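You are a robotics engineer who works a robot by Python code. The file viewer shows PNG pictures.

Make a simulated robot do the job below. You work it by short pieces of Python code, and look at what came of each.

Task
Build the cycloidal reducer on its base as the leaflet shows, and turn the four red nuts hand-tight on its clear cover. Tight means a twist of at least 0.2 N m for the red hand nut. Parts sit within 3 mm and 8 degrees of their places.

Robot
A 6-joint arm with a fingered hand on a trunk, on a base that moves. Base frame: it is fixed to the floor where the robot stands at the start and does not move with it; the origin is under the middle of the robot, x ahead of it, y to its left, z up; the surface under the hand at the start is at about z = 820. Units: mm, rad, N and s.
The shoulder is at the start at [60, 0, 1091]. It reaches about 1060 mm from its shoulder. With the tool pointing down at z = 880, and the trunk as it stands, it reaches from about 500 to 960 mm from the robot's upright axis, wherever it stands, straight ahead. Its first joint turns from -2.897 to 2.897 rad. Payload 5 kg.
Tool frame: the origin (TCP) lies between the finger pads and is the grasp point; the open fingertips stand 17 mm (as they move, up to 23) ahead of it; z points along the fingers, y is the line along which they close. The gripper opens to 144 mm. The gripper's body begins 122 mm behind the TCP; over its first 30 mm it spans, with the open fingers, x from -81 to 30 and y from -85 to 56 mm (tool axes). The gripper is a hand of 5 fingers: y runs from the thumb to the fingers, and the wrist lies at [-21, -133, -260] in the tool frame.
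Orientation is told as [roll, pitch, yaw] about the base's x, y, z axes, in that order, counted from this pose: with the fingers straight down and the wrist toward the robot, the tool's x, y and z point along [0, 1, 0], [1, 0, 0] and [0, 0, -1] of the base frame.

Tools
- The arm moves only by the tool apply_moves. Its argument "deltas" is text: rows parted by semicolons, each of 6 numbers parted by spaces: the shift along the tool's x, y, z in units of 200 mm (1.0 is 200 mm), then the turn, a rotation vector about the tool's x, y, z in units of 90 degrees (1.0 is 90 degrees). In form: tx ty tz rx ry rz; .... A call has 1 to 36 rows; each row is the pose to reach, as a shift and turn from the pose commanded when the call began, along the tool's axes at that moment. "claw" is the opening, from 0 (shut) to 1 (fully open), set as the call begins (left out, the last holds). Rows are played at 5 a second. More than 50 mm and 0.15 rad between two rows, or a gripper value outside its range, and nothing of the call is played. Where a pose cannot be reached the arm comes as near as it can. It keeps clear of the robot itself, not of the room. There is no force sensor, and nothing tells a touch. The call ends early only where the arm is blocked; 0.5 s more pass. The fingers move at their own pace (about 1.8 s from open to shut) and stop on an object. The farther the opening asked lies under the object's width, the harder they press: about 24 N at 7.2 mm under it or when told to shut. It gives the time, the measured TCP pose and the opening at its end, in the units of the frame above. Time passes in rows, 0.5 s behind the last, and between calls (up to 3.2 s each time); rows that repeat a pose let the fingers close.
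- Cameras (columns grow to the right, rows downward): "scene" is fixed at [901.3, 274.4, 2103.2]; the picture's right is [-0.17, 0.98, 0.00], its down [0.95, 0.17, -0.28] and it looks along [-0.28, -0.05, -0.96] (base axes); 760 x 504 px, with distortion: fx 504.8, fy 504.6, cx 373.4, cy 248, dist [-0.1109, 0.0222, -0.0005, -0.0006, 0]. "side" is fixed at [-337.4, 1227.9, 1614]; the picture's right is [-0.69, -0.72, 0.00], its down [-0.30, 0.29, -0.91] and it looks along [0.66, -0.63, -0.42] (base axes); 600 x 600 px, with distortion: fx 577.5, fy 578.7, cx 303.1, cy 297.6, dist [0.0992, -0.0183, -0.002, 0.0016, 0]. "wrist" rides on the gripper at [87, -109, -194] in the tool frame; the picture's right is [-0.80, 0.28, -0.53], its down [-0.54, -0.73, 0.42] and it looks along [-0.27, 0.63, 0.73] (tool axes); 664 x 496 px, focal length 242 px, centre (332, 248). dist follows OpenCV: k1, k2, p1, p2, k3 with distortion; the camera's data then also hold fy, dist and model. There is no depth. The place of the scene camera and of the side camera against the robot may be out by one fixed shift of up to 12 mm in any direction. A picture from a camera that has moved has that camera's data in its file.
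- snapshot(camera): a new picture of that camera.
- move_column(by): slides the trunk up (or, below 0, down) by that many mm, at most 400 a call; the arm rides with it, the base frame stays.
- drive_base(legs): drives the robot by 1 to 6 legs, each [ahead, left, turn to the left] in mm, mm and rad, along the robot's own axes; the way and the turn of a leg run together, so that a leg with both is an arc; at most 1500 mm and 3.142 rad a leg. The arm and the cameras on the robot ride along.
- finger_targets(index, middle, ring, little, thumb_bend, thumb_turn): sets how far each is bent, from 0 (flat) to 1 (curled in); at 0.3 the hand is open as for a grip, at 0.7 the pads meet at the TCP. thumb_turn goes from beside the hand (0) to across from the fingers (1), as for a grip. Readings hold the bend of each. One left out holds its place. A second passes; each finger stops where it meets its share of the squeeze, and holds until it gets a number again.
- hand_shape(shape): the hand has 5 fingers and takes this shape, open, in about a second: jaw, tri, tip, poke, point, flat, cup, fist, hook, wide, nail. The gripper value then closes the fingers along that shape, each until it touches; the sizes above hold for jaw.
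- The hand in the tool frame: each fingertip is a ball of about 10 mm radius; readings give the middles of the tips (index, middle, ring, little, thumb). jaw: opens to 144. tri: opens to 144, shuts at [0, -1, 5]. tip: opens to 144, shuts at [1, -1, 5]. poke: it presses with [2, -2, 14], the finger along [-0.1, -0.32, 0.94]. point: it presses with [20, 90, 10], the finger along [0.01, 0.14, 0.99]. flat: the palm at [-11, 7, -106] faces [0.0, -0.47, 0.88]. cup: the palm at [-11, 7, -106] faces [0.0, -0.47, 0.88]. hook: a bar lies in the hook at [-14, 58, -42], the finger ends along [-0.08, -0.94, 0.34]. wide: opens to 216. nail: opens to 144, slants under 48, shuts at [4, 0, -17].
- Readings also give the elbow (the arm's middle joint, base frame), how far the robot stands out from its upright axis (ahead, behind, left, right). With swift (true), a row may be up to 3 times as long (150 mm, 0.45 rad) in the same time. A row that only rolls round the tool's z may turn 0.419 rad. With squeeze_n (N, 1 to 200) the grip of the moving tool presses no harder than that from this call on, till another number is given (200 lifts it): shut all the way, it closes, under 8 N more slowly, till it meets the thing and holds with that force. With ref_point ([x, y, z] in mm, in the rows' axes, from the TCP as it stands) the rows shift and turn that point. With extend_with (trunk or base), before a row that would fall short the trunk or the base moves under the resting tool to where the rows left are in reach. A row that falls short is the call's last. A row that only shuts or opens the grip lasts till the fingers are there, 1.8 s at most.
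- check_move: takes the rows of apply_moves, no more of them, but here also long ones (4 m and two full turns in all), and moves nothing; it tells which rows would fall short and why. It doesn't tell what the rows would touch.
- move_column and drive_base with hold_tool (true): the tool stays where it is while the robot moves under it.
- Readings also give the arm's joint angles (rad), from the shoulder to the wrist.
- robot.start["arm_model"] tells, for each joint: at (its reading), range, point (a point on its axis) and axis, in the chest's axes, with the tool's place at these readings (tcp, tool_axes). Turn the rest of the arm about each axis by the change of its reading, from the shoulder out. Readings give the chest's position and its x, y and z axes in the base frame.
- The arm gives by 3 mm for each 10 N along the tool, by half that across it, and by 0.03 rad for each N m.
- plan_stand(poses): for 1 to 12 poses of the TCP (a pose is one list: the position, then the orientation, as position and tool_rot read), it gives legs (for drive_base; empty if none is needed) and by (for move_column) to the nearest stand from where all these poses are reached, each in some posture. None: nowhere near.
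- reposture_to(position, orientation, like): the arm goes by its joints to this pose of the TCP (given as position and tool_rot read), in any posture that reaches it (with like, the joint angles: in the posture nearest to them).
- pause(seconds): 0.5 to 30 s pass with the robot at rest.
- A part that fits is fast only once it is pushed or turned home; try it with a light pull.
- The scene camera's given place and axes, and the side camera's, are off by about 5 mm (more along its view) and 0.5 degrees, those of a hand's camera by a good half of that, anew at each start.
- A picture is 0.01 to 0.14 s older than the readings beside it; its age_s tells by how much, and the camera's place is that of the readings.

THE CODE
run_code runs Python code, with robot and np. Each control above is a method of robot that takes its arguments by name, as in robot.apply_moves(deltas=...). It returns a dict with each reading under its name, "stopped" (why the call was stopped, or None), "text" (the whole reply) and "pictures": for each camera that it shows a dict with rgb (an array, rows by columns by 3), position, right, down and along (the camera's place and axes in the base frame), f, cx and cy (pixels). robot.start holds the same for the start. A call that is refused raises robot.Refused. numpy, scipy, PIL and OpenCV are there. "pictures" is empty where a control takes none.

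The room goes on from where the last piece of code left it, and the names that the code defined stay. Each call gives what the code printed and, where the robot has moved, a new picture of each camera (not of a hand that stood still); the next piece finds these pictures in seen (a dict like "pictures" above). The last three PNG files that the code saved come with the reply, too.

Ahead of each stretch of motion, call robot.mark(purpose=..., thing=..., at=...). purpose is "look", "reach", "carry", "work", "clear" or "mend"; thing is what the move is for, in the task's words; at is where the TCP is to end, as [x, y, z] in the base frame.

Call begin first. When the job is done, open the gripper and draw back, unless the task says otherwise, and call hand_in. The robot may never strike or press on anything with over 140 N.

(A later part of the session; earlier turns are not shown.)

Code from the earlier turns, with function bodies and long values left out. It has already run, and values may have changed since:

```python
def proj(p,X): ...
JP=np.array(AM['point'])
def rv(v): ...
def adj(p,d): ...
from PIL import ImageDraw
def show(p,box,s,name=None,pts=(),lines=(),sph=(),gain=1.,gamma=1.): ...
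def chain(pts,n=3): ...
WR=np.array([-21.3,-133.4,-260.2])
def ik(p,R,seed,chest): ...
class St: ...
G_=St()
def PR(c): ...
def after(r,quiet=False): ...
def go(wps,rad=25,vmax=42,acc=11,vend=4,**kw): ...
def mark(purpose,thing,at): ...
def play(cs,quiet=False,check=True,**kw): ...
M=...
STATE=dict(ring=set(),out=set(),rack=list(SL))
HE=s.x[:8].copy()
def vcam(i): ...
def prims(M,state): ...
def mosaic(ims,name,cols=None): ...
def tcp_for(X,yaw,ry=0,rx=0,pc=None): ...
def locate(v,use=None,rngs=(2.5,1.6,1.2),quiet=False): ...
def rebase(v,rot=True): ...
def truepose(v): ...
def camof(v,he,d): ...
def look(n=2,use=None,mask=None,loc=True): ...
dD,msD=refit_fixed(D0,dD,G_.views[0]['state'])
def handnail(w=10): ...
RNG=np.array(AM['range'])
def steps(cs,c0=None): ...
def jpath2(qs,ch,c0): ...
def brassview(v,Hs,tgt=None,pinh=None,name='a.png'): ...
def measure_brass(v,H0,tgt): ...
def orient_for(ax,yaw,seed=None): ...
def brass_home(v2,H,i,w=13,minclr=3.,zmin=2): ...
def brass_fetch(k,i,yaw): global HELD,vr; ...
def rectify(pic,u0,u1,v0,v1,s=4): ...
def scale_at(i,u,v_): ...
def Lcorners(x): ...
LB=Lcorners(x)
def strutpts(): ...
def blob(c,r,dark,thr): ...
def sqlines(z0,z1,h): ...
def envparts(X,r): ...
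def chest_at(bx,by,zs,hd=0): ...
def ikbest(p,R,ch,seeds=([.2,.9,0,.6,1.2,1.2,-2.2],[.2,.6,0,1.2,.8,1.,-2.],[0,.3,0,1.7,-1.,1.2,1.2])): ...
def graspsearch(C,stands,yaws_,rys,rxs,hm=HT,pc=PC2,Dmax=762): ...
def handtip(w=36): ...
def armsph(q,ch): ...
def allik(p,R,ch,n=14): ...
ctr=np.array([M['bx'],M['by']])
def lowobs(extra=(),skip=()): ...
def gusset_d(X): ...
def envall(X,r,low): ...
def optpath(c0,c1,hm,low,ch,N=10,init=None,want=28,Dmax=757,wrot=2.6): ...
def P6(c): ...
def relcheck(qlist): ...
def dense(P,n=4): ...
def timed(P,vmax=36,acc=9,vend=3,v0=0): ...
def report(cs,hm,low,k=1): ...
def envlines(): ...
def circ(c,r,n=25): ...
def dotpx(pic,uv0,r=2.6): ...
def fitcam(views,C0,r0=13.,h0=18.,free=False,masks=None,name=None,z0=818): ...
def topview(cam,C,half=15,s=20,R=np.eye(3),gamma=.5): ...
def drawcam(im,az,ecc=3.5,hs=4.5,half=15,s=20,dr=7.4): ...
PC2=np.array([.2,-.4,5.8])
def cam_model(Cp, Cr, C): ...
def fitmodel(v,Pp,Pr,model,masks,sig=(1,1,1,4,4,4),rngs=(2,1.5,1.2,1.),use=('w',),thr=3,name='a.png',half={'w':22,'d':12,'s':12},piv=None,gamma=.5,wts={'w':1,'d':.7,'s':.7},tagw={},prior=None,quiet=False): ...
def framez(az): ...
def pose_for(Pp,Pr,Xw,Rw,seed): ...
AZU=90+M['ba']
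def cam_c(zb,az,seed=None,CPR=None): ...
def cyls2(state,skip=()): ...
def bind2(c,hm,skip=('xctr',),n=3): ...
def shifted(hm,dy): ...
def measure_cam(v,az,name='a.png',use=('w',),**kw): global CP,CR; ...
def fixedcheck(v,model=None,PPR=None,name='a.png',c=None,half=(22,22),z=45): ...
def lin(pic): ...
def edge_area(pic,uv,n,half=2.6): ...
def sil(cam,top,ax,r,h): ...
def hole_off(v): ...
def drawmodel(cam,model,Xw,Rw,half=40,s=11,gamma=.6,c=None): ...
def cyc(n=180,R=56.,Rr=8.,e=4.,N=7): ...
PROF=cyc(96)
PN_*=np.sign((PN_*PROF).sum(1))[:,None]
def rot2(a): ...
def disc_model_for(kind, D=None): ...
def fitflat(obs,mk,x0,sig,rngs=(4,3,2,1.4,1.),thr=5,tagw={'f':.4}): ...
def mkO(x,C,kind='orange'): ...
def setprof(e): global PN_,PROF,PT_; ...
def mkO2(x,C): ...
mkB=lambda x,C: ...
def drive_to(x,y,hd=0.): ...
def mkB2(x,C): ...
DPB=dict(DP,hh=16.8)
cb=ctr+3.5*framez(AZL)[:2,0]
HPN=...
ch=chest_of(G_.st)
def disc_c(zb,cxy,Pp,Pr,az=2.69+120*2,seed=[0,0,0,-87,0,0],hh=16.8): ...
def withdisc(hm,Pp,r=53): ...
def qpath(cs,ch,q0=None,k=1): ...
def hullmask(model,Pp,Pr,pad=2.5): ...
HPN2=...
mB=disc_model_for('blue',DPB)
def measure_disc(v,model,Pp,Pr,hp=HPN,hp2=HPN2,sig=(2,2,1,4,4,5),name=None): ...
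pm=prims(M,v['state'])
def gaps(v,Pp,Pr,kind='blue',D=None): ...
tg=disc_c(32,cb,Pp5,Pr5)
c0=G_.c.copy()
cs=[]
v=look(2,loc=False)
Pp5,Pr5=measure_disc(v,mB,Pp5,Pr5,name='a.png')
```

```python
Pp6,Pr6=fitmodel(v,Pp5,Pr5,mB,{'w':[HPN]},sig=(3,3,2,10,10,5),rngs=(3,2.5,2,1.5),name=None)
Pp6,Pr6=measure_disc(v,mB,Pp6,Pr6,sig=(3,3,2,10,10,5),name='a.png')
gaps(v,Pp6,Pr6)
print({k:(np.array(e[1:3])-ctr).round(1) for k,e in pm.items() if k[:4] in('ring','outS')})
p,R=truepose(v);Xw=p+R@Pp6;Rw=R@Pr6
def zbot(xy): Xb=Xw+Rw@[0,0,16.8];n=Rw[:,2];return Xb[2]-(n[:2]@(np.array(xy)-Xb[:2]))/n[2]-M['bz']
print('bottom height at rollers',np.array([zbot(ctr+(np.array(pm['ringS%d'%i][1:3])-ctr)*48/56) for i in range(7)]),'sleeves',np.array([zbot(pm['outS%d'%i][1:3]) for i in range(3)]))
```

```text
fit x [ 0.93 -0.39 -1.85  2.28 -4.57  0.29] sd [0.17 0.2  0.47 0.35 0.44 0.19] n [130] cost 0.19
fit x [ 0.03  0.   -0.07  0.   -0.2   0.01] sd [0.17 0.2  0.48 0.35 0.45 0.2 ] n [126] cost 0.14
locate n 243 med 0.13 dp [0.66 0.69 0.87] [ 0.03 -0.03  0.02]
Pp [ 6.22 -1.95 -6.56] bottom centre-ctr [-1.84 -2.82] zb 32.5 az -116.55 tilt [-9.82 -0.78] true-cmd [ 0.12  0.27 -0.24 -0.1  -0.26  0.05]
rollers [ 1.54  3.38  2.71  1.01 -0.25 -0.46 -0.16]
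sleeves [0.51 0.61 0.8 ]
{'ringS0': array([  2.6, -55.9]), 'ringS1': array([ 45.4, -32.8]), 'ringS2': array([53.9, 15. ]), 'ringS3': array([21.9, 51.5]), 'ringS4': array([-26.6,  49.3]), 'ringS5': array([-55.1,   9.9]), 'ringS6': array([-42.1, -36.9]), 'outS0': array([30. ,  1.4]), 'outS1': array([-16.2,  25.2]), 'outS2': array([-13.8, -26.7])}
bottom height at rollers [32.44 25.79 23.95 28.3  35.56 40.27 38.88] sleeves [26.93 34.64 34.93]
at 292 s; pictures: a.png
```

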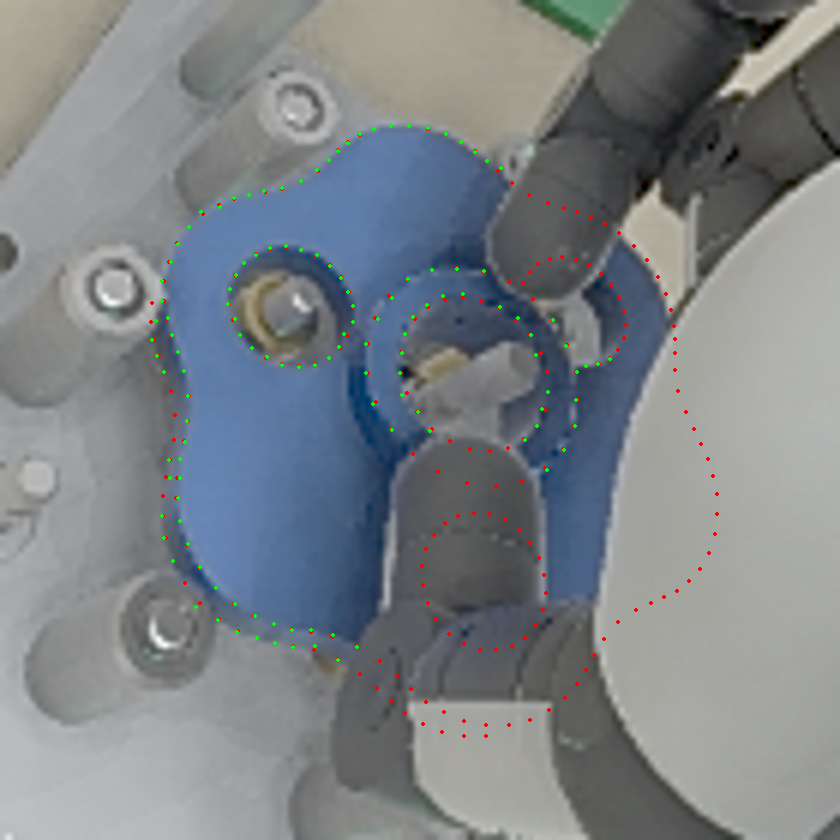

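```python
rebase(v,rot=True)
def disc_ct(zb,cxy,Pp,Pr,tilt,az=2.69+240,hh=16.8,seed=None):
    Rw=rv(np.radians([tilt[1],-tilt[0],0]))@framez(az);Xm=np.r_[cxy,M['bz']+zb+4];return pose_for(Pp,Pr,Xm-Rw@[0,0,hh-4],Rw,np.array(G_.c if seed is None else seed,float))
print(G_.c, (rv(np.radians([0,9.8,0]))@framez(0))[:,2]*57.3)
print(handnail(30)[51])
for zb,t in ((33,-9.8),(31,-6),(29,-3),(27,0),(27,-3),(25,-3),(23,-3),(23,-6)):
    c=disc_ct(zb,cb+[.3,0],Pp6,Pr6,(t,0));print(zb,t,c.round(1),bind2(c,handnail(30)),len(allik(*PR(c),ch)))
```

```text
true-cmd [ 0.12  0.27 -0.24 -0.1  -0.26  0.05]
[503.11 -91.39 870.93 -84.68  -1.45  -2.13] [ -9.75   0.   -56.46]
[-36.  47. -47.  12.]
33 -9.8 [504.7 -92.2 871.4 -85.1  -1.3  -1.4] [('pin1', 8.6, 13), ('pin2', 11.3, 0), ('outS1', 13.2, 13)] 2
31 -6 [504.3 -92.2 869.1 -85.2   2.5  -1.7] [('pin1', 5.9, 13), ('pin2', 8.9, 0), ('stud2', 9.7, 51)] 2
29 -3 [504.  -92.2 866.9 -85.3   5.5  -2. ] [('pin1', 3.4, 13), ('stud2', 4.8, 51), ('pin2', 6.7, 0)] 2
27 0 [503.7 -92.2 864.6 -85.4   8.5  -2.2] [('stud2', 0.0, 51), ('pin1', 0.8, 13), ('pin2', 4.5, 0)] 2
27 -3 [504.  -92.2 864.9 -85.3   5.5  -2. ] [('pin1', 1.7, 13), ('stud2', 3.3, 51), ('pin2', 5.3, 0)] 2
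25 -3 [504.  -92.2 862.9 -85.3   5.5  -2. ] [('pin1', 0.2, 13), ('stud2', 1.9, 51), ('pin2', 4.1, 0)] 2
23 -3 [504.  -92.2 860.9 -85.3   5.5  -2. ] [('pin1', -1.2, 13), ('stud2', 0.6, 51), ('outS1', 2.4, 13)] 2
23 -6 [504.3 -92.2 861.1 -85.2   2.5  -1.7] [('pin1', -0.2, 13), ('outS1', 3.1, 13), ('pin2', 3.9, 0)] 2
at 292 s; pictures: none, as the robot has not moved
```

```python
cs=[disc_ct(33.3,cb+[.6,-.1],Pp6,Pr6,(-9.8,0))]*2+[disc_ct(32.5,cb+[.6,0],Pp6,Pr6,(-7.5,0)),disc_ct(31.3,cb+[.5,0],Pp6,Pr6,(-5,0)),disc_ct(30,cb+[.4,0],Pp6,Pr6,(-3,0))]
r=play(cs,check=False)
v=look(2,loc=False)
Pp6,Pr6=fitmodel(v,Pp6,Pr6,mB,{'w':[HPN]},sig=(3,3,2,10,10,5),rngs=(3,2.5,2,1.5),name=None)
Pp6,Pr6=measure_disc(v,mB,Pp6,Pr6,sig=(3,3,2,10,10,5),name='a.png')
gaps(v,Pp6,Pr6)
def heights(v,Pp,Pr):
    p,R=truepose(v);Xw=p+R@Pp;Rw=R@Pr;pm=prims(M,STATE)
    def zbot(xy): Xb=Xw+Rw@[0,0,16.8];n=Rw[:,2];return Xb[2]-(n[:2]@(np.array(xy)-Xb[:2]))/n[2]-M['bz']
    print('bottom height at rollers',np.array([zbot(ctr+(np.array(pm['ringS%d'%i][1:3])-ctr)*48/56) for i in range(7)]),'sleeves',np.array([zbot(pm['outS%d'%i][1:3]) for i in range(3)]))
heights(v,Pp6,Pr6)
```

```text
t 293.6 v 103 cmd [504.09 -92.17 867.9  -85.32   5.46  -2.  ] err [-0.59 -1.33 -0.3 ] [ 0.   -0.15 -0.11] w 25.9 stop None q [0.63, 0.134, 0.0, 2.265, -1.316, 0.555, 1.754] chest [67.1, 276.3, 1049.8]
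fit x [-0.31  0.17  1.39 -0.03  1.36 -0.04] sd [0.16 0.2  0.47 0.33 0.44 0.2 ] n [135] cost 0.2
fit x [ 0.03 -0.04 -0.15 -0.01 -0.28  0.1 ] sd [0.16 0.2  0.47 0.33 0.43 0.2 ] n [132] cost 0.14
locate n 240 med 0.14 dp [-0.26  0.06  0.41] [0.01 0.01 0.06]
Pp [ 5.94 -1.82 -5.32] bottom centre-ctr [-0.25 -4.05] zb 28.6 az -117.34 tilt [-1.82  0.15] true-cmd [-0.8  -0.39 -0.17 -0.02  0.1   0.08]
rollers [0.38 1.27 1.62 1.57 1.3  0.87 0.37]
sleeves [-0.05 -0.01 -0.02]
bottom height at rollers [28.39 27.27 27.14 28.1  29.42 30.11 29.65] sleeves [27.63 29.16 28.95]
at 294 s; pictures: scene, wrist, side, a.png
```

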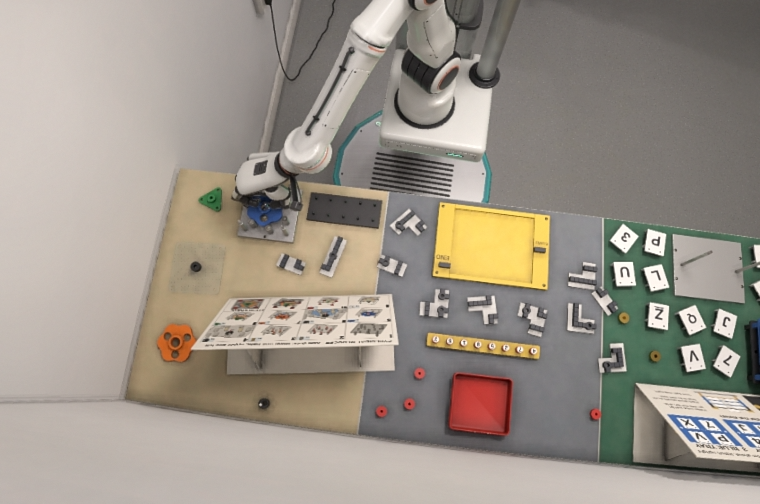

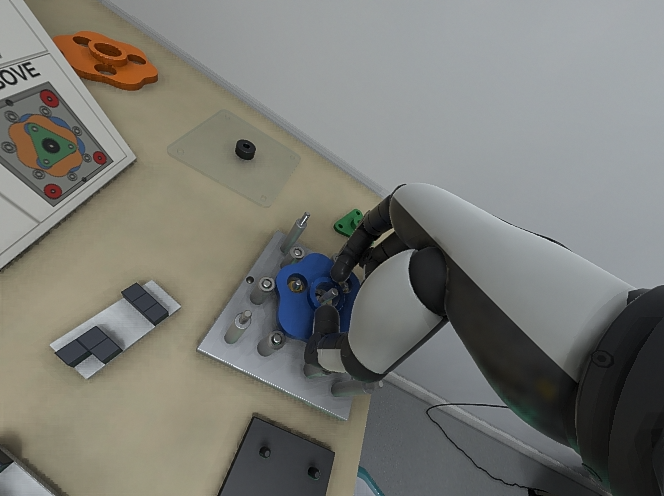

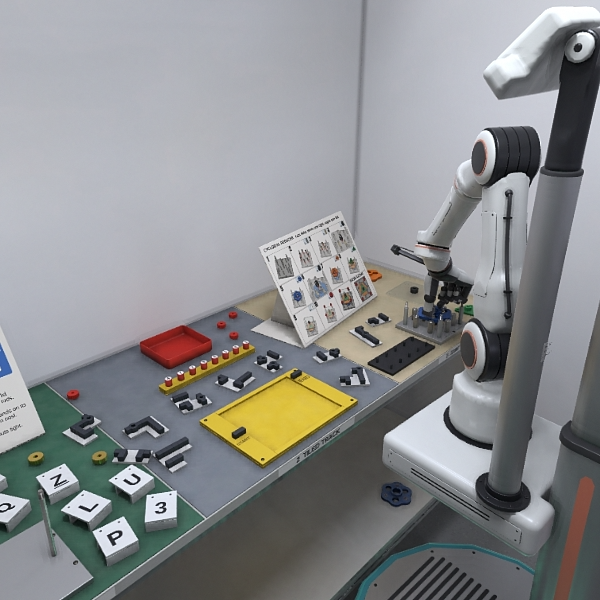

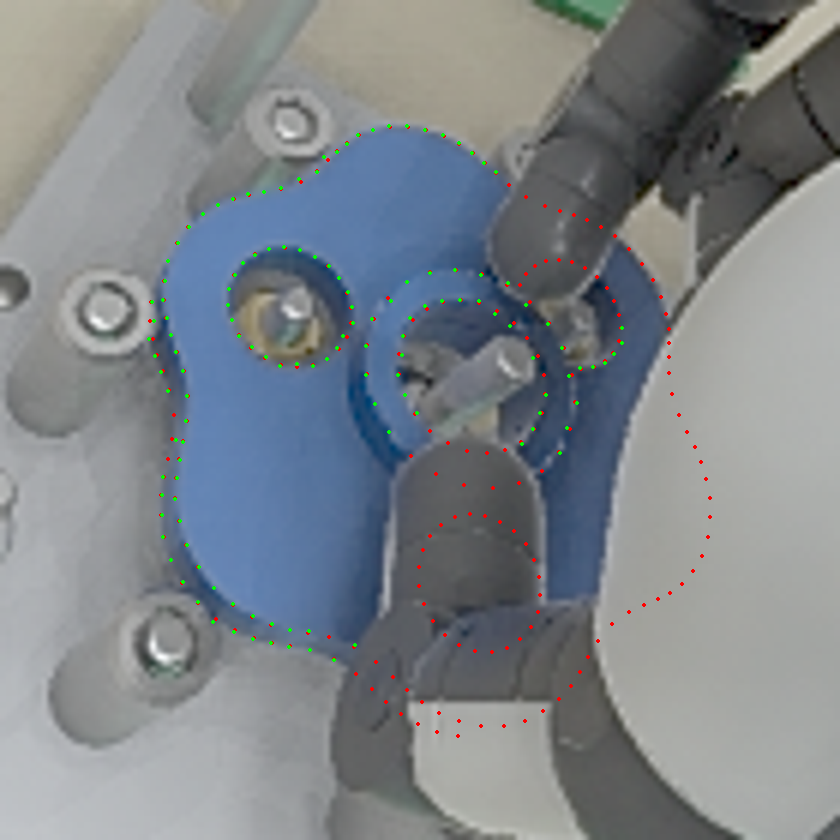

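```python
c0=G_.c.copy()
r=play([c0+[.3,.4,-1.5,0,0,0],c0+[.5,.6,-3,0,0,0]],check=False)
mark('clear','blue disc',G_.c)
r=robot.apply_moves(deltas='0 0 0 0 0 0',claw=37/144);after(r);print(r['fingertips'])
v=look(2,loc=False)
v['mask']=[HPN2,hullmask(mB,Pp6+[0,0,24],Pr6,6),hullmask(mB,Pp6,Pr6)];locate(v)
cam=camof(v,HE,v['dp'])
mosaic([drawmodel(cam,mB,np.r_[cb,M['bz']+16.8],framez(2.69),half=60,s=7,gamma=.6),drawmodel(adj(v['d'],dD),mB,np.r_[cb,M['bz']+16.8],framez(2.69),half=30,s=14)],'a.png')
```

```text
t 294.2 v 104 cmd [504.59 -91.57 864.9  -85.32   5.46  -2.  ] err [ 0.41 -0.43 -1.1 ] [ 0.   -0.15 -0.11] w 26.0 stop None q [0.625, 0.14, 0.0, 2.267, -1.326, 0.555, 1.77] chest [67.1, 276.3, 1049.8]
t 295.6 v 104 cmd [504.59 -91.57 864.9  -85.32   5.46  -2.  ] err [ 0.21 -0.33 -1.1 ] [ 0.12 -0.14 -0.11] w 36.3 stop None q [0.625, 0.14, 0.0, 2.267, -1.326, 0.555, 1.768] chest [67.1, 276.3, 1049.8]
[[2.9, 27.9, -14.8], [-12.3, -2.8, -83.0], [-36.4, -6.4, -92.8], [-52.5, -8.0, -100.1], [2.4, -34.8, -17.1]]
locate n 221 med 0.12 dp [-0.03 -0.09  0.93] [ 0.01 -0.02  0.01]
at 296 s; pictures: scene, wrist, side, a.png
```

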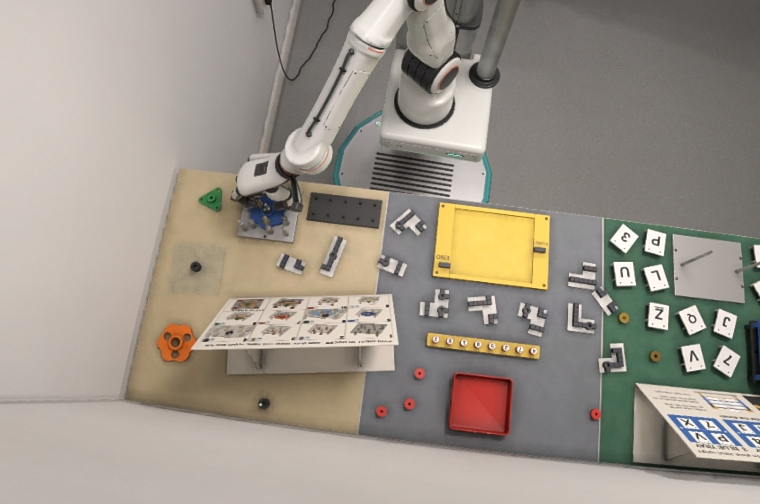

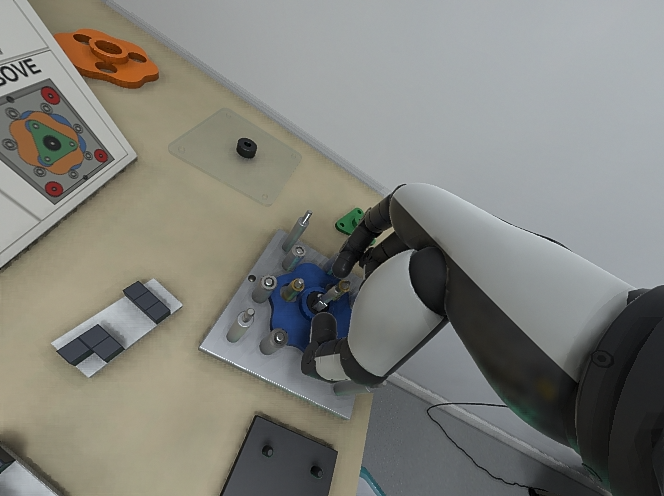

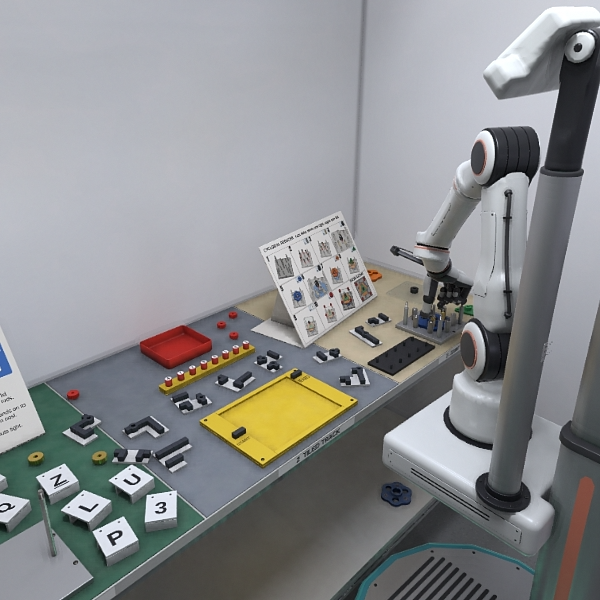

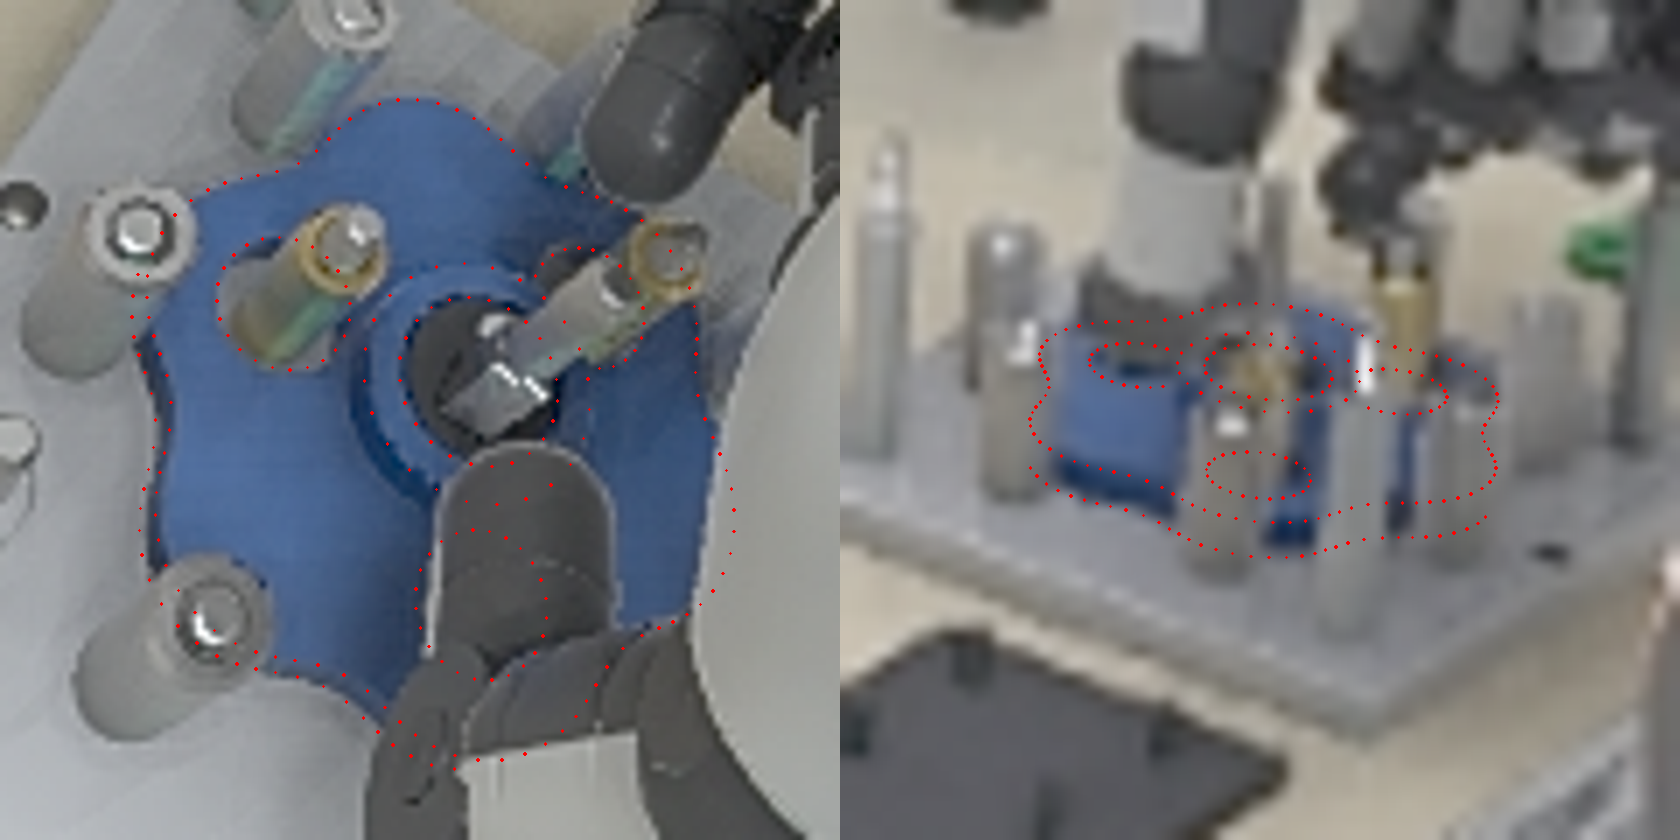

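```python
mosaic([show(G_.views[81]['w'],(0,0,664,496),1.4,gamma=.7),show(G_.views[82]['w'],(0,0,664,496),1.4,gamma=.7)],'a.png')
show(v['s'],(130,270,420,450),5,gamma=.9).save('b.png')
print(G_.views[82]['st']['joint angles'],G_.views[82]['st']['robot x, y, heading'],G_.views[82]['st']['chest position'],G_.views[82]['st']['stands out'],G_.st['trunk travel left (down, up)'])
print(LB)
```

```text
[0.227, 1.169, 0.0, 0.663, -1.92, -1.403, 1.396] [98.2, -43.9, 0.003] [100.1, -39.4, 1051.5] [933.0, 319.0, 319.0, 319.0] [-460.0, 130.0]
{'BR': array([ 755.02, -137.93,  822.84]), 'BL': array([669.24, 272.64, 822.84]), 'TR': array([ 902.38, -107.14, 1082.49]), 'TL': array([ 816.6 ,  303.43, 1082.49])}
at 296 s; pictures: a.png, b.png
```

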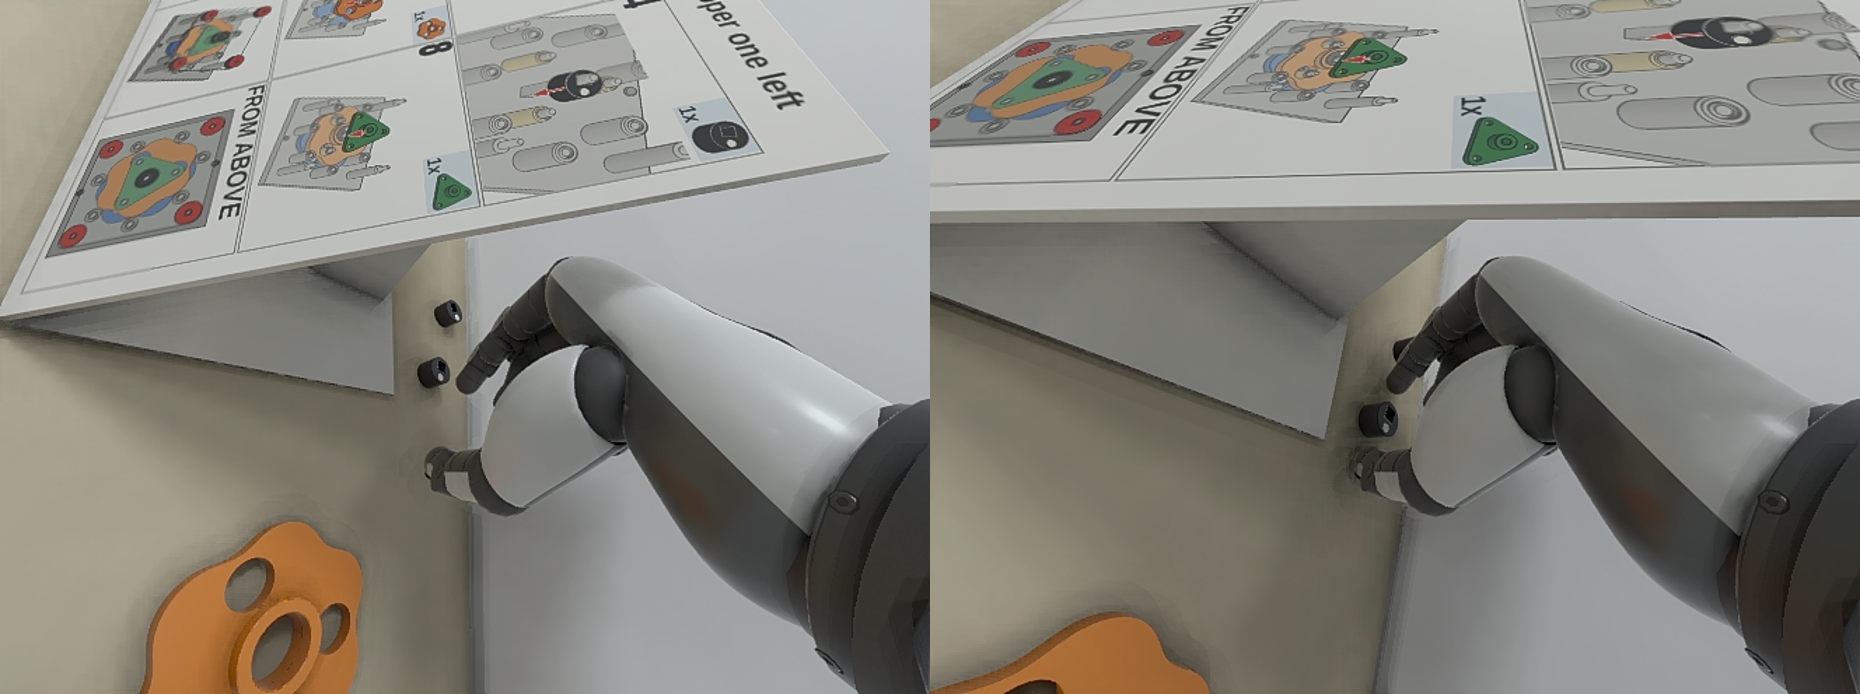

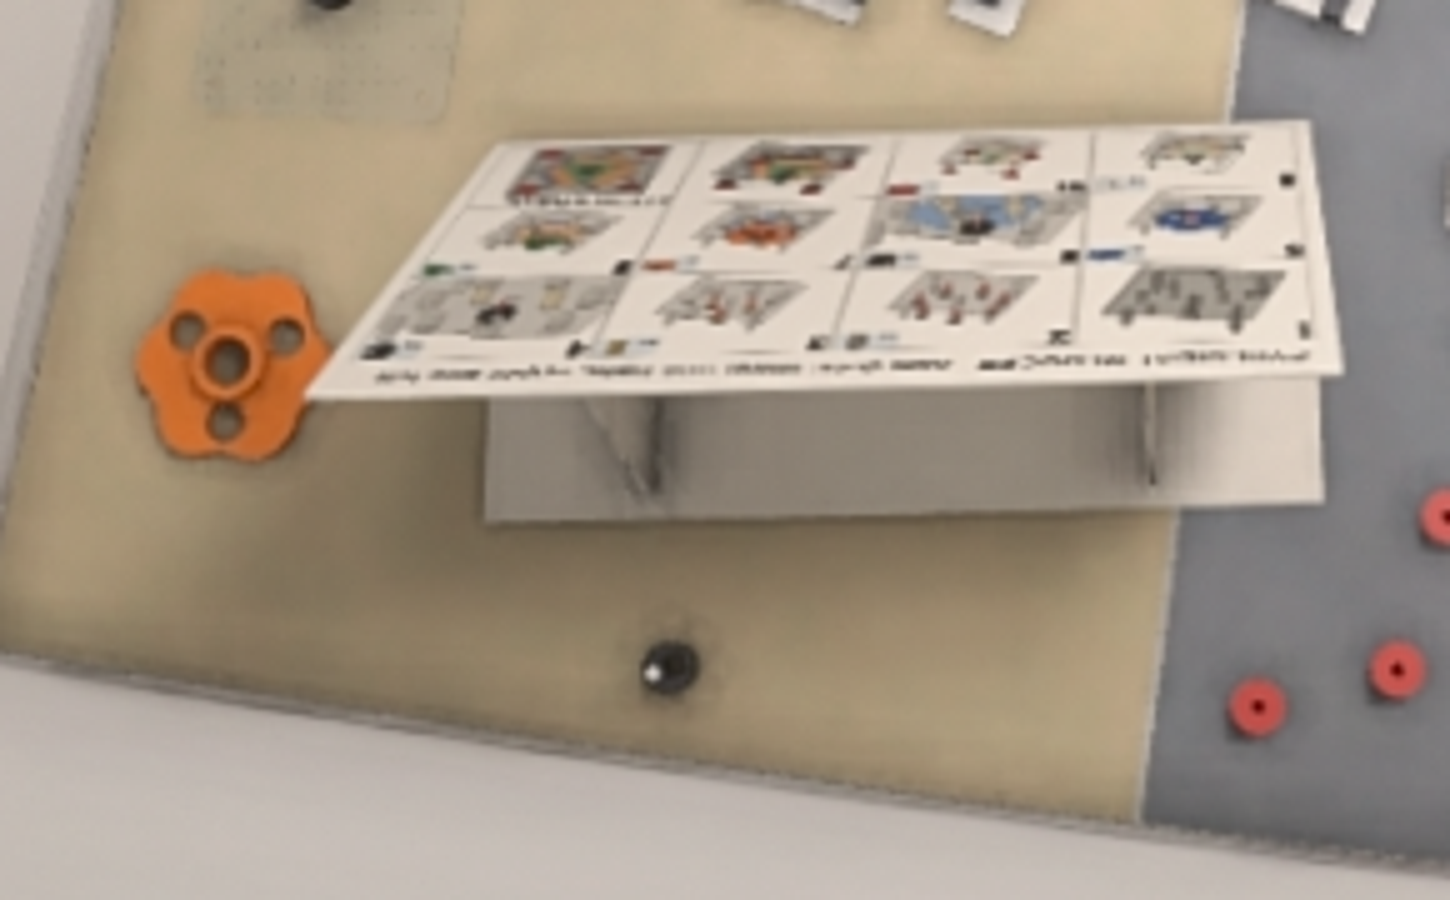

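```python
def handrake(h=70):
    o=[]
    for x,m in ((11,12),(-12.5,-12)):
        k=(82-h)/60
        o+=chain([(x,h,5.5,10),(x,h+(-1+11*k),-19,11),(x,h+(-6+26*k),-50,12.5),(m,45,-98,15)],4);o.append(np.array((x,h+7,13,4.)))
    o+=chain([(0,42,-42,12),(2,18,-30,14.5),(3,-8,-48,14),(5,-18,-66,18),(8,-28,-100,22),(10,-33,-135,23)],2)
    for mcp,pip,dip,tp in[((-37,43,-103,15),(-36,47,-47,12),(-36,8,-48,11),(-35,-10,-78,10)),((-64,38,-112,16),(-59,42,-58,12),(-55,6,-59,11),(-52,-11,-88,10))]:
        o+=chain([mcp,pip,dip,tp],4);o+=chain([mcp,(mcp[0]*.8,-45,-155,24)],4)
    o+=chain([(15,45,-98,17),(5,-45,-155,26)],4)+chain([(-12,45,-98,15),(-10,-45,-155,24)],4)
    o+=chain([(-21,-65,-170,38),(-21,-100,-216,42),(-21,-133,-260,56)],2)
    o+=chain([(5,-80,-190,8),(80,-110,-198,8)],4);o.append(np.array((90,-116,-203,22.)))
    return np.array(o,float)
chF=chest_at(97,-42,1051);shF=chF[0]+chF[1]@JP[1];print(shF,WR)
lowC=lowobs(skip=('c1','c2'))
def rake_c(C,yaw,ry,rx,h,gap=0,z=14):
    d=np.array([np.cos(np.radians(yaw)),np.sin(np.radians(yaw))]);return tcp_for(np.r_[np.array(C[:2])+d*(18.7+gap),818+z],yaw,ry,rx,np.array([-.7,h,5.5]))
def evalc(c,hm,low=lowC,ch=chF,arm=True):
    p,R=PR(c);e=envall(p+hm[:,:3]@R.T,hm[:,3],low);D=np.linalg.norm(p+R@WR-(ch[0]+ch[1]@JP[1]));ea=np.nan
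    if arm and D<768:
        q,er=ik(p,R,[.2,1.1,0,.7,.3,1.2,-2.],ch)
        if er<1e-4: A=armsph(q,ch);ea=envall(A[:,:3],A[:,3],low)[[0,2]].min()
    return e.min(1),D,ea
C2=np.array([994.1,9.2])
res=[]
for h in (60,70,82):
    hm=handrake(h)
    for yaw in range(45,86,5):
        for ry in (0,-5,-10):
            for rx in (0,-6,-12,-18,-24):
                c=rake_c(C2,yaw,ry,rx,h,gap=8);e,D,_=evalc(c,hm,arm=False)
                if D<762 and e[[0,1,3]].min()>5: res.append(np.r_[e[[0,1,3]].min(),h,yaw,ry,rx,D,e,evalc(c,hm)[2]])
res=np.array(res);res=res[np.argsort(-res[:,0])];print(res[:25].round())
```

```text
[ 158.3  -42.1 1051.2] [ -21.3 -133.4 -260.2]
[[  9.  82.  70. -10. -24. 747.  15.   9.  57.  32.  65.   2.  62.]
 [  8.  82.  65.  -5. -24. 746.  11.   8.  58.  35.  66.   3.  61.]
 [  7.  82.  65. -10. -24. 723.   7.  14.  69.  25.  67.   2.  53.]
 [  7.  82.  70. -10. -18. 746.  13.   7.  73.  34.  89.   2.  50.]
 [  7.  82.  60.   0. -24. 745.  10.   7.  58.  37.  65.   4.  61.]
 [  6.  82.  60.  -5. -24. 722.   6.  13.  70.  29.  67.   3.  52.]
 [  5.  82.  65.  -5. -18. 747.  11.   5.  74.  38.  90.   3.  49.]]
at 296 s; pictures: none, as the robot has not moved
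```

```python
def binds(c,hm,low=lowC):
    p,R=PR(c);e=envall(p+hm[:,:3]@R.T,hm[:,3],low);print(np.round(c,1),[(n,round(float(e[i].min())),hm[e[i].argmin()].round().tolist()) for i,n in enumerate(['board','wall','right','gusset','low','bench'])],round(np.linalg.norm(p+R@WR-shF)))
binds(G_.views[82]['c'],handtip(48))
binds(rake_c(C2,70,-10,-24,82,gap=8),handrake(82))
binds(rake_c(C2,66,-7,-20,82,gap=8),handrake(82))
binds(rake_c(C2,66,-7,-20,82,gap=0),handrake(82))
tc=vcam(81)
for i in (81,82):
    im=show(G_.views[i]['w'],(250,130,420,330),4.5,gamma=.7);d=ImageDraw.Draw(im);tc=vcam(i)
    for dx,col in ((0,(255,0,0)),(-10,(0,255,0))):
        for y in range(-200,200,10):
            u=(proj(tc,np.array([1060-(y+342)*.0495+dx,y,818.]))+.5-[250,130])*4.5;d.ellipse([u[0]-1.5,u[1]-1.5,u[0]+1.5,u[1]+1.5],fill=col)
    if i==81: a_=im
mosaic([a_,im],'a.png')
```

```text
[978.  -66.3 840.8  87.  -23.   -2.5] [('board', 16, [-21.0, -82.0, -193.0, 40.0]), ('wall', 21, [-59.0, 42.0, -58.0, 12.0]), ('right', 93, [-21.0, -133.0, -260.0, 56.0]), ('gusset', 23, [15.0, 45.0, -98.0, 17.0]), ('low', 82, [5.0, -54.0, -64.0, 17.0]), ('bench', 5, [0.0, -42.0, 11.0, 6.0])] 749
[975.3 -37.6 803.5  70.  -10.  -24. ] [('board', 15, [90.0, -116.0, -203.0, 22.0]), ('wall', 9, [-59.0, 42.0, -58.0, 12.0]), ('right', 57, [-21.0, -133.0, -260.0, 56.0]), ('gusset', 32, [12.0, 22.0, -112.0, 19.0]), ('low', 65, [-21.0, -65.0, -170.0, 38.0]), ('bench', 2, [11.0, 82.0, 6.0, 10.0])] 747
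[971.6 -37.9 809.   66.   -7.  -20. ] [('board', 11, [90.0, -116.0, -203.0, 22.0]), ('wall', 7, [-59.0, 42.0, -58.0, 12.0]), ('right', 70, [-21.0, -133.0, -260.0, 56.0]), ('gusset', 34, [12.0, 22.0, -112.0, 19.0]), ('low', 82, [-21.0, -65.0, -170.0, 38.0]), ('bench', 3, [11.0, 82.0, 6.0, 10.0])] 742
[968.4 -45.2 809.   66.   -7.  -20. ] [('board', 18, [90.0, -116.0, -203.0, 22.0]), ('wall', 11, [-59.0, 42.0, -58.0, 12.0]), ('right', 63, [-21.0, -133.0, -260.0, 56.0]), ('gusset', 34, [12.0, 22.0, -112.0, 19.0]), ('low', 79, [-21.0, -65.0, -170.0, 38.0]), ('bench', 3, [11.0, 82.0, 6.0, 10.0])] 741
at 296 s; pictures: a.png
```

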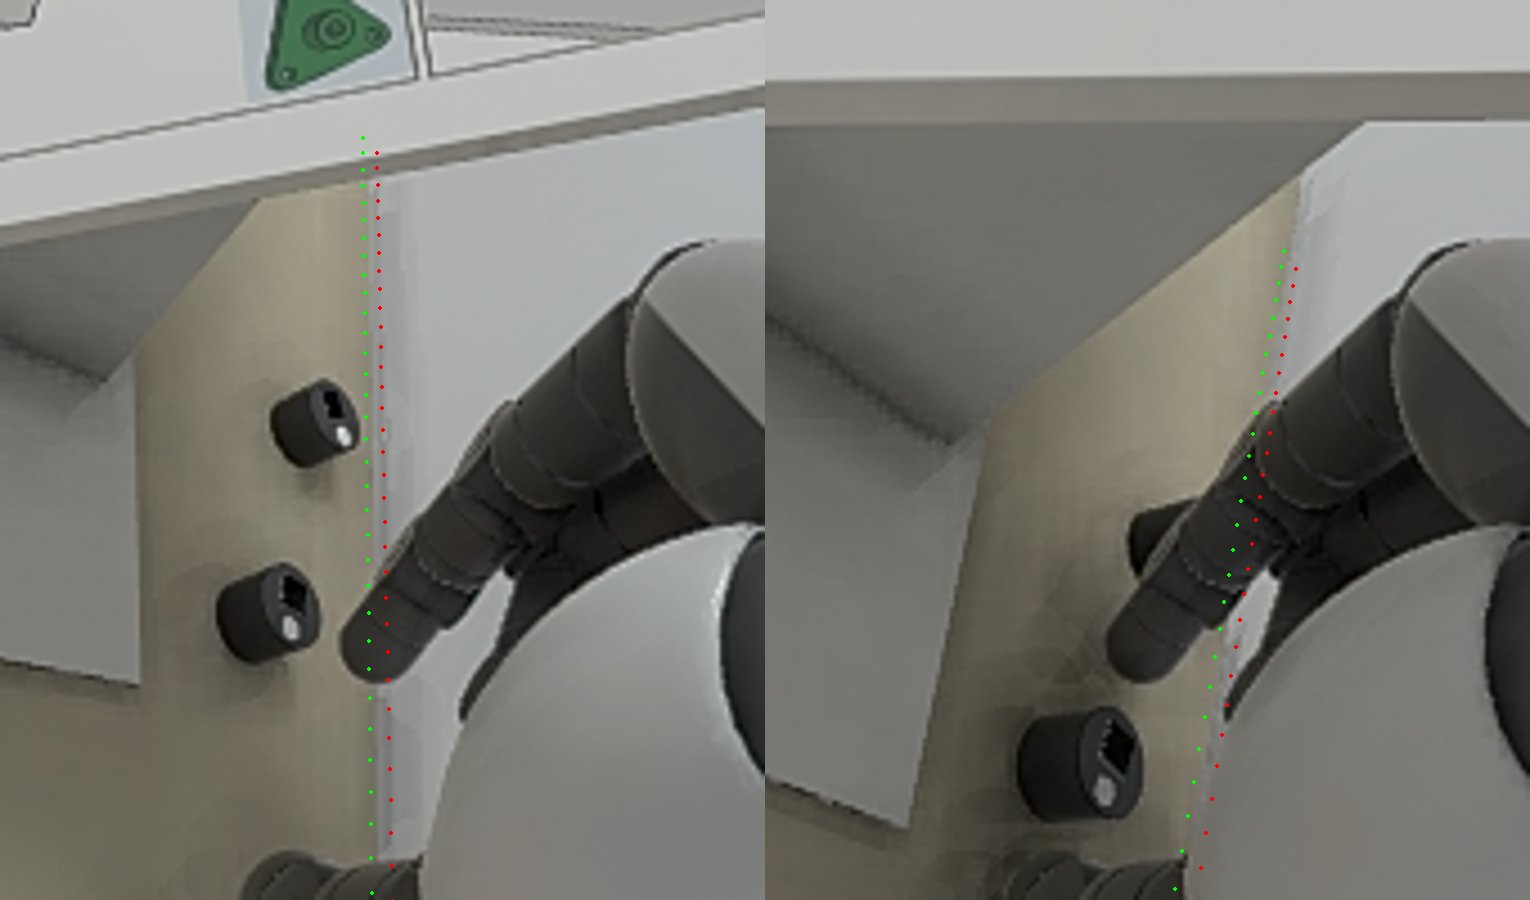

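```python
res=[];hm=handrake(82)
for yaw in range(62,82,2):
    for ry in (-8,-10,-12,-14):
        for rx in (-16,-20,-24,-28):
            c=rake_c(C2,yaw,ry,rx,82,gap=6);e,D,_=evalc(c,hm,arm=False)
            if D<760 and e[[0,1,3]].min()>8: res.append(np.r_[e[[0,1,3]].min(),yaw,ry,rx,D,e])
res=np.array(res);res=res[np.argsort(-res[:,0])];print(res[:10].round())
ht=handtip(46)
for C in ((980,-67),(975,-90),(970,-110),(965,-130),(960,-150),(955,-170)):
    row=[]
    for yaw in range(0,121,10):
        best=(-99,0)
        for ry in range(-30,11,3):
            c=tcp_for(np.r_[C,833],yaw,ry,-2,PC2);e,D,_=evalc(c,ht,arm=False)
            if D<760:
                s=min(e[:5].min(),22)-abs(ry)*.01
                if s>best[0]: best=(s,ry)
        row.append('%d:%d/%d'%(yaw,round(best[0]),best[1]))
    print(C,' '.join(row))
```

```text
[[ 14.  72. -14. -28. 740.  16.  14.  49.  26.  48.  -1.]
 [ 14.  70. -12. -28. 739.  14.  14.  50.  28.  48.  -0.]
 [ 13.  72. -14. -24. 738.  15.  13.  58.  27.  64.   1.]
 [ 13.  68. -10. -28. 738.  13.  13.  51.  29.  49.  -0.]
 [ 12.  70. -12. -24. 738.  13.  12.  59.  28.  64.   2.]
 [ 12.  74. -14. -28. 750.  23.  12.  44.  28.  48.  -1.]
 [ 12.  68. -10. -24. 737.  12.  12.  60.  29.  65.   2.]
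 [ 12.  72. -14. -20. 737.  14.  12.  69.  27.  80.   1.]
 [ 12.  72. -12. -28. 749.  21.  12.  45.  30.  48.  -0.]
 [ 11.  70. -14. -20. 728.  11.  14.  74.  25.  80.   1.]]
(980, -67) 0:-33/9 10:-17/9 20:-10/9 30:-12/3 40:-12/-3 50:-12/-6 60:-6/-12 70:1/-15 80:10/-18 90:18/-24 100:5/-30 110:-99/0 120:-99/0
(975, -90) 0:-12/9 10:-10/6 20:-10/9 30:-7/-3 40:-6/-3 50:-2/-9 60:4/-15 70:11/-18 80:20/-21 90:21/-24 100:19/-30 110:-99/0 120:-99/0
(970, -110) 0:-9/9 10:-5/9 20:5/9 30:2/0 40:3/-6 50:7/-12 60:12/-18 70:18/-21 80:22/-18 90:22/-24 100:22/-30 110:-99/0 120:-99/0
(965, -130) 0:-1/9 10:11/9 20:13/6 30:11/-3 40:14/-12 50:15/-15 60:20/-18 70:22/-18 80:22/-18 90:22/-24 100:-99/0 110:-99/0 120:-99/0
(960, -150) 0:12/9 10:22/9 20:22/0 30:19/-9 40:16/-15 50:13/-9 60:12/-9 70:11/-12 80:11/-18 90:10/-30 100:-99/0 110:-99/0 120:-99/0
(955, -170) 0:14/6 10:10/-6 20:5/-15 30:1/-18 40:-2/-27 50:-4/-3 60:-3/-9 70:-2/-12 80:0/-18 90:-10/-30 100:-99/0 110:-99/0 120:-99/0
at 296 s; pictures: none, as the robot has not moved
```

```python
print(RNG)
cu=ctr+3.5*framez(AZU)[:2,0]
ht28=handtip(26)
for py in (-87.3,-147.3,152.7):
    for ry in (-18,0):
        c=tcp_for(np.r_[cu,M['bz']+32+15],py,ry,-2,PC2)
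        print(py,ry,[q.round(2).tolist() for q in allik(*PR(c),chF,24)],bind2(c,ht28),evalc(c,ht28,arm=False)[0].round()[:3])
for yaw,ry in ((20,0),(60,-18),(90,-24)):
    c=tcp_for([970,-125,833],yaw,ry,-2,PC2);print(yaw,[q.round(2).tolist() for q in allik(*PR(c),chF,24)])
c=rake_c(C2,72,-13,-25,82,gap=6);print(c,[q.round(2).tolist() for q in allik(*PR(c),chF,24)])
```

```text
[[-2.86  2.86]
 [-1.47  2.06]
 [ 0.    0.  ]
 [ 0.03  2.57]
 [-2.86  2.86]
 [-2.86  2.86]
 [-3.    3.  ]]
-87.3 -18 [[-0.25, 0.18, 0.0, 2.18, 2.97, -1.56, -0.68], [-0.25, 0.18, 0.0, 2.18, -1.08, 1.56, 1.55]] [('pin1', 2.6, 13), ('outS2', 3.5, 27), ('pin2', 3.8, 0)] [142. 371. 230.]
-87.3 0 [[-0.3, -0.04, 0.0, 2.42, 2.75, -1.3, -0.48], [-0.3, -0.04, 0.0, 2.42, -1.11, 1.3, 1.93]] [('pin1', 2.2, 13), ('pin2', 3.9, 0), ('outS1', 4.0, 13)] [213. 431. 230.]
-147.3 -18 [[0.03, 0.37, 0.0, 1.9, -2.66, -1.94, -0.02], [0.03, 0.37, 0.0, 1.9, -0.78, 1.94, 1.86]] [('pin0', 3.7, 13), ('outS0', 5.1, 13), ('pin2', 5.6, 1)] [143. 329. 204.]
-147.3 0 [[-0.12, 0.26, 0.0, 2.04, -2.87, -1.77, 0.22], [-0.12, 0.26, 0.0, 2.04, -0.83, 1.77, 2.26]] [('pin0', 4.3, 13), ('outS0', 5.6, 13), ('pin2', 5.6, 0)] [179. 370. 241.]
152.7 -18 [[0.34, 0.31, 0.0, 2.0, -2.23, -1.83, 0.47], [0.34, 0.31, 0.0, 2.0, -0.24, 1.83, 2.46]] [('pin1', 0.2, 0), ('pin0', 0.2, 13), ('outS0', 0.7, 26)] [201. 392.  82.]
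152.7 0 [[0.18, 0.34, 0.0, 1.93, -2.37, -1.85, 0.81], [0.18, 0.34, 0.0, 1.93, -0.4, 1.85, 2.78]] [('pin0', -0.1, 13), ('pin1', 0.3, 0), ('outS0', 1.8, 26)] [190. 350. 134.]
20 [[0.22, 0.95, 0.0, 1.03, -2.35, -0.75, 2.38], [0.22, 0.95, 0.0, 1.03, 0.4, 0.75, -1.15]]
60 [[0.25, 0.99, 0.0, 0.99, -2.08, -0.98, 1.55], [0.25, 0.99, 0.0, 0.99, 0.54, 0.98, -2.11]]
90 [[0.3, 1.25, 0.0, 0.53, -1.88, -1.55, 1.39], [0.3, 1.25, 0.0, 0.53, 0.35, 1.55, -2.66]]
[976.26 -39.49 802.06  72.   -13.   -25.  ] [[0.28, 1.28, 0.0, 0.72, -1.53, -1.4, 1.44], [0.28, 1.28, 0.0, 0.72, 0.82, 1.4, -2.5]]
at 296 s; pictures: none, as the robot has not moved
```

```python
c0=G_.c.copy()
mark('clear','blue disc',[515,-95,950])
r=go([c0+[0,0,30,0,-3,0],[520,-95,955,-75,0,0]],rad=20,vmax=30)
mark('reach','upper cam',[976,-40,802])
r=robot.hand_shape(shape='tip');after(r,True);print(r['fingertips'],r['bend'])
r=robot.finger_targets(index=.3,middle=.3,thumb_bend=.92);after(r);print(r['fingertips'],r['bend'])
v=look(2,loc=False)
c0_=proj(adj(v['d'],dD),G_.c[:3]+[0,0,50]).round().astype(int)
show(v['d'],(c0_[0]-50,c0_[1]-50,c0_[0]+50,c0_[1]+50),9,gamma=.7).save('a.png')
```

```text
t 297.2 v 105 cmd [520. -95. 955. -75.   0.   0.] err [-2.  -0.6 -1.1] [ 0.07 -0.04 -0.11] w 37.0 stop None q [0.637, 0.03, 0.0, 2.108, -0.904, 0.695, 1.021] chest [67.0, 276.4, 1049.8]
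[[0.5, 78.9, 4.1], [-12.3, -6.8, -67.1], [-34.5, -10.4, -79.0], [-51.6, -11.9, -87.7], [0.9, -81.3, 2.7]] [0.32, 0.93, 0.95, 0.96, 0.34, 0.98]
t 299.5 v 105 cmd [520. -95. 955. -75.   0.   0.] err [-2.  -0.6 -1.4] [ 0.14 -0.08 -0.11] w 113.7 stop None q [0.637, 0.03, 0.0, 2.11, -0.904, 0.693, 1.023] chest [67.0, 276.3, 1049.8]
[[8.4, 78.9, 4.7], [-14.1, -2.8, -59.1], [-34.5, -10.4, -79.0], [-51.6, -11.9, -87.7], [4.4, -49.4, 8.0]] [0.31, 0.89, 0.95, 0.96, 0.38, 0.98]
at 299 s; pictures: scene, wrist, side, a.png
```

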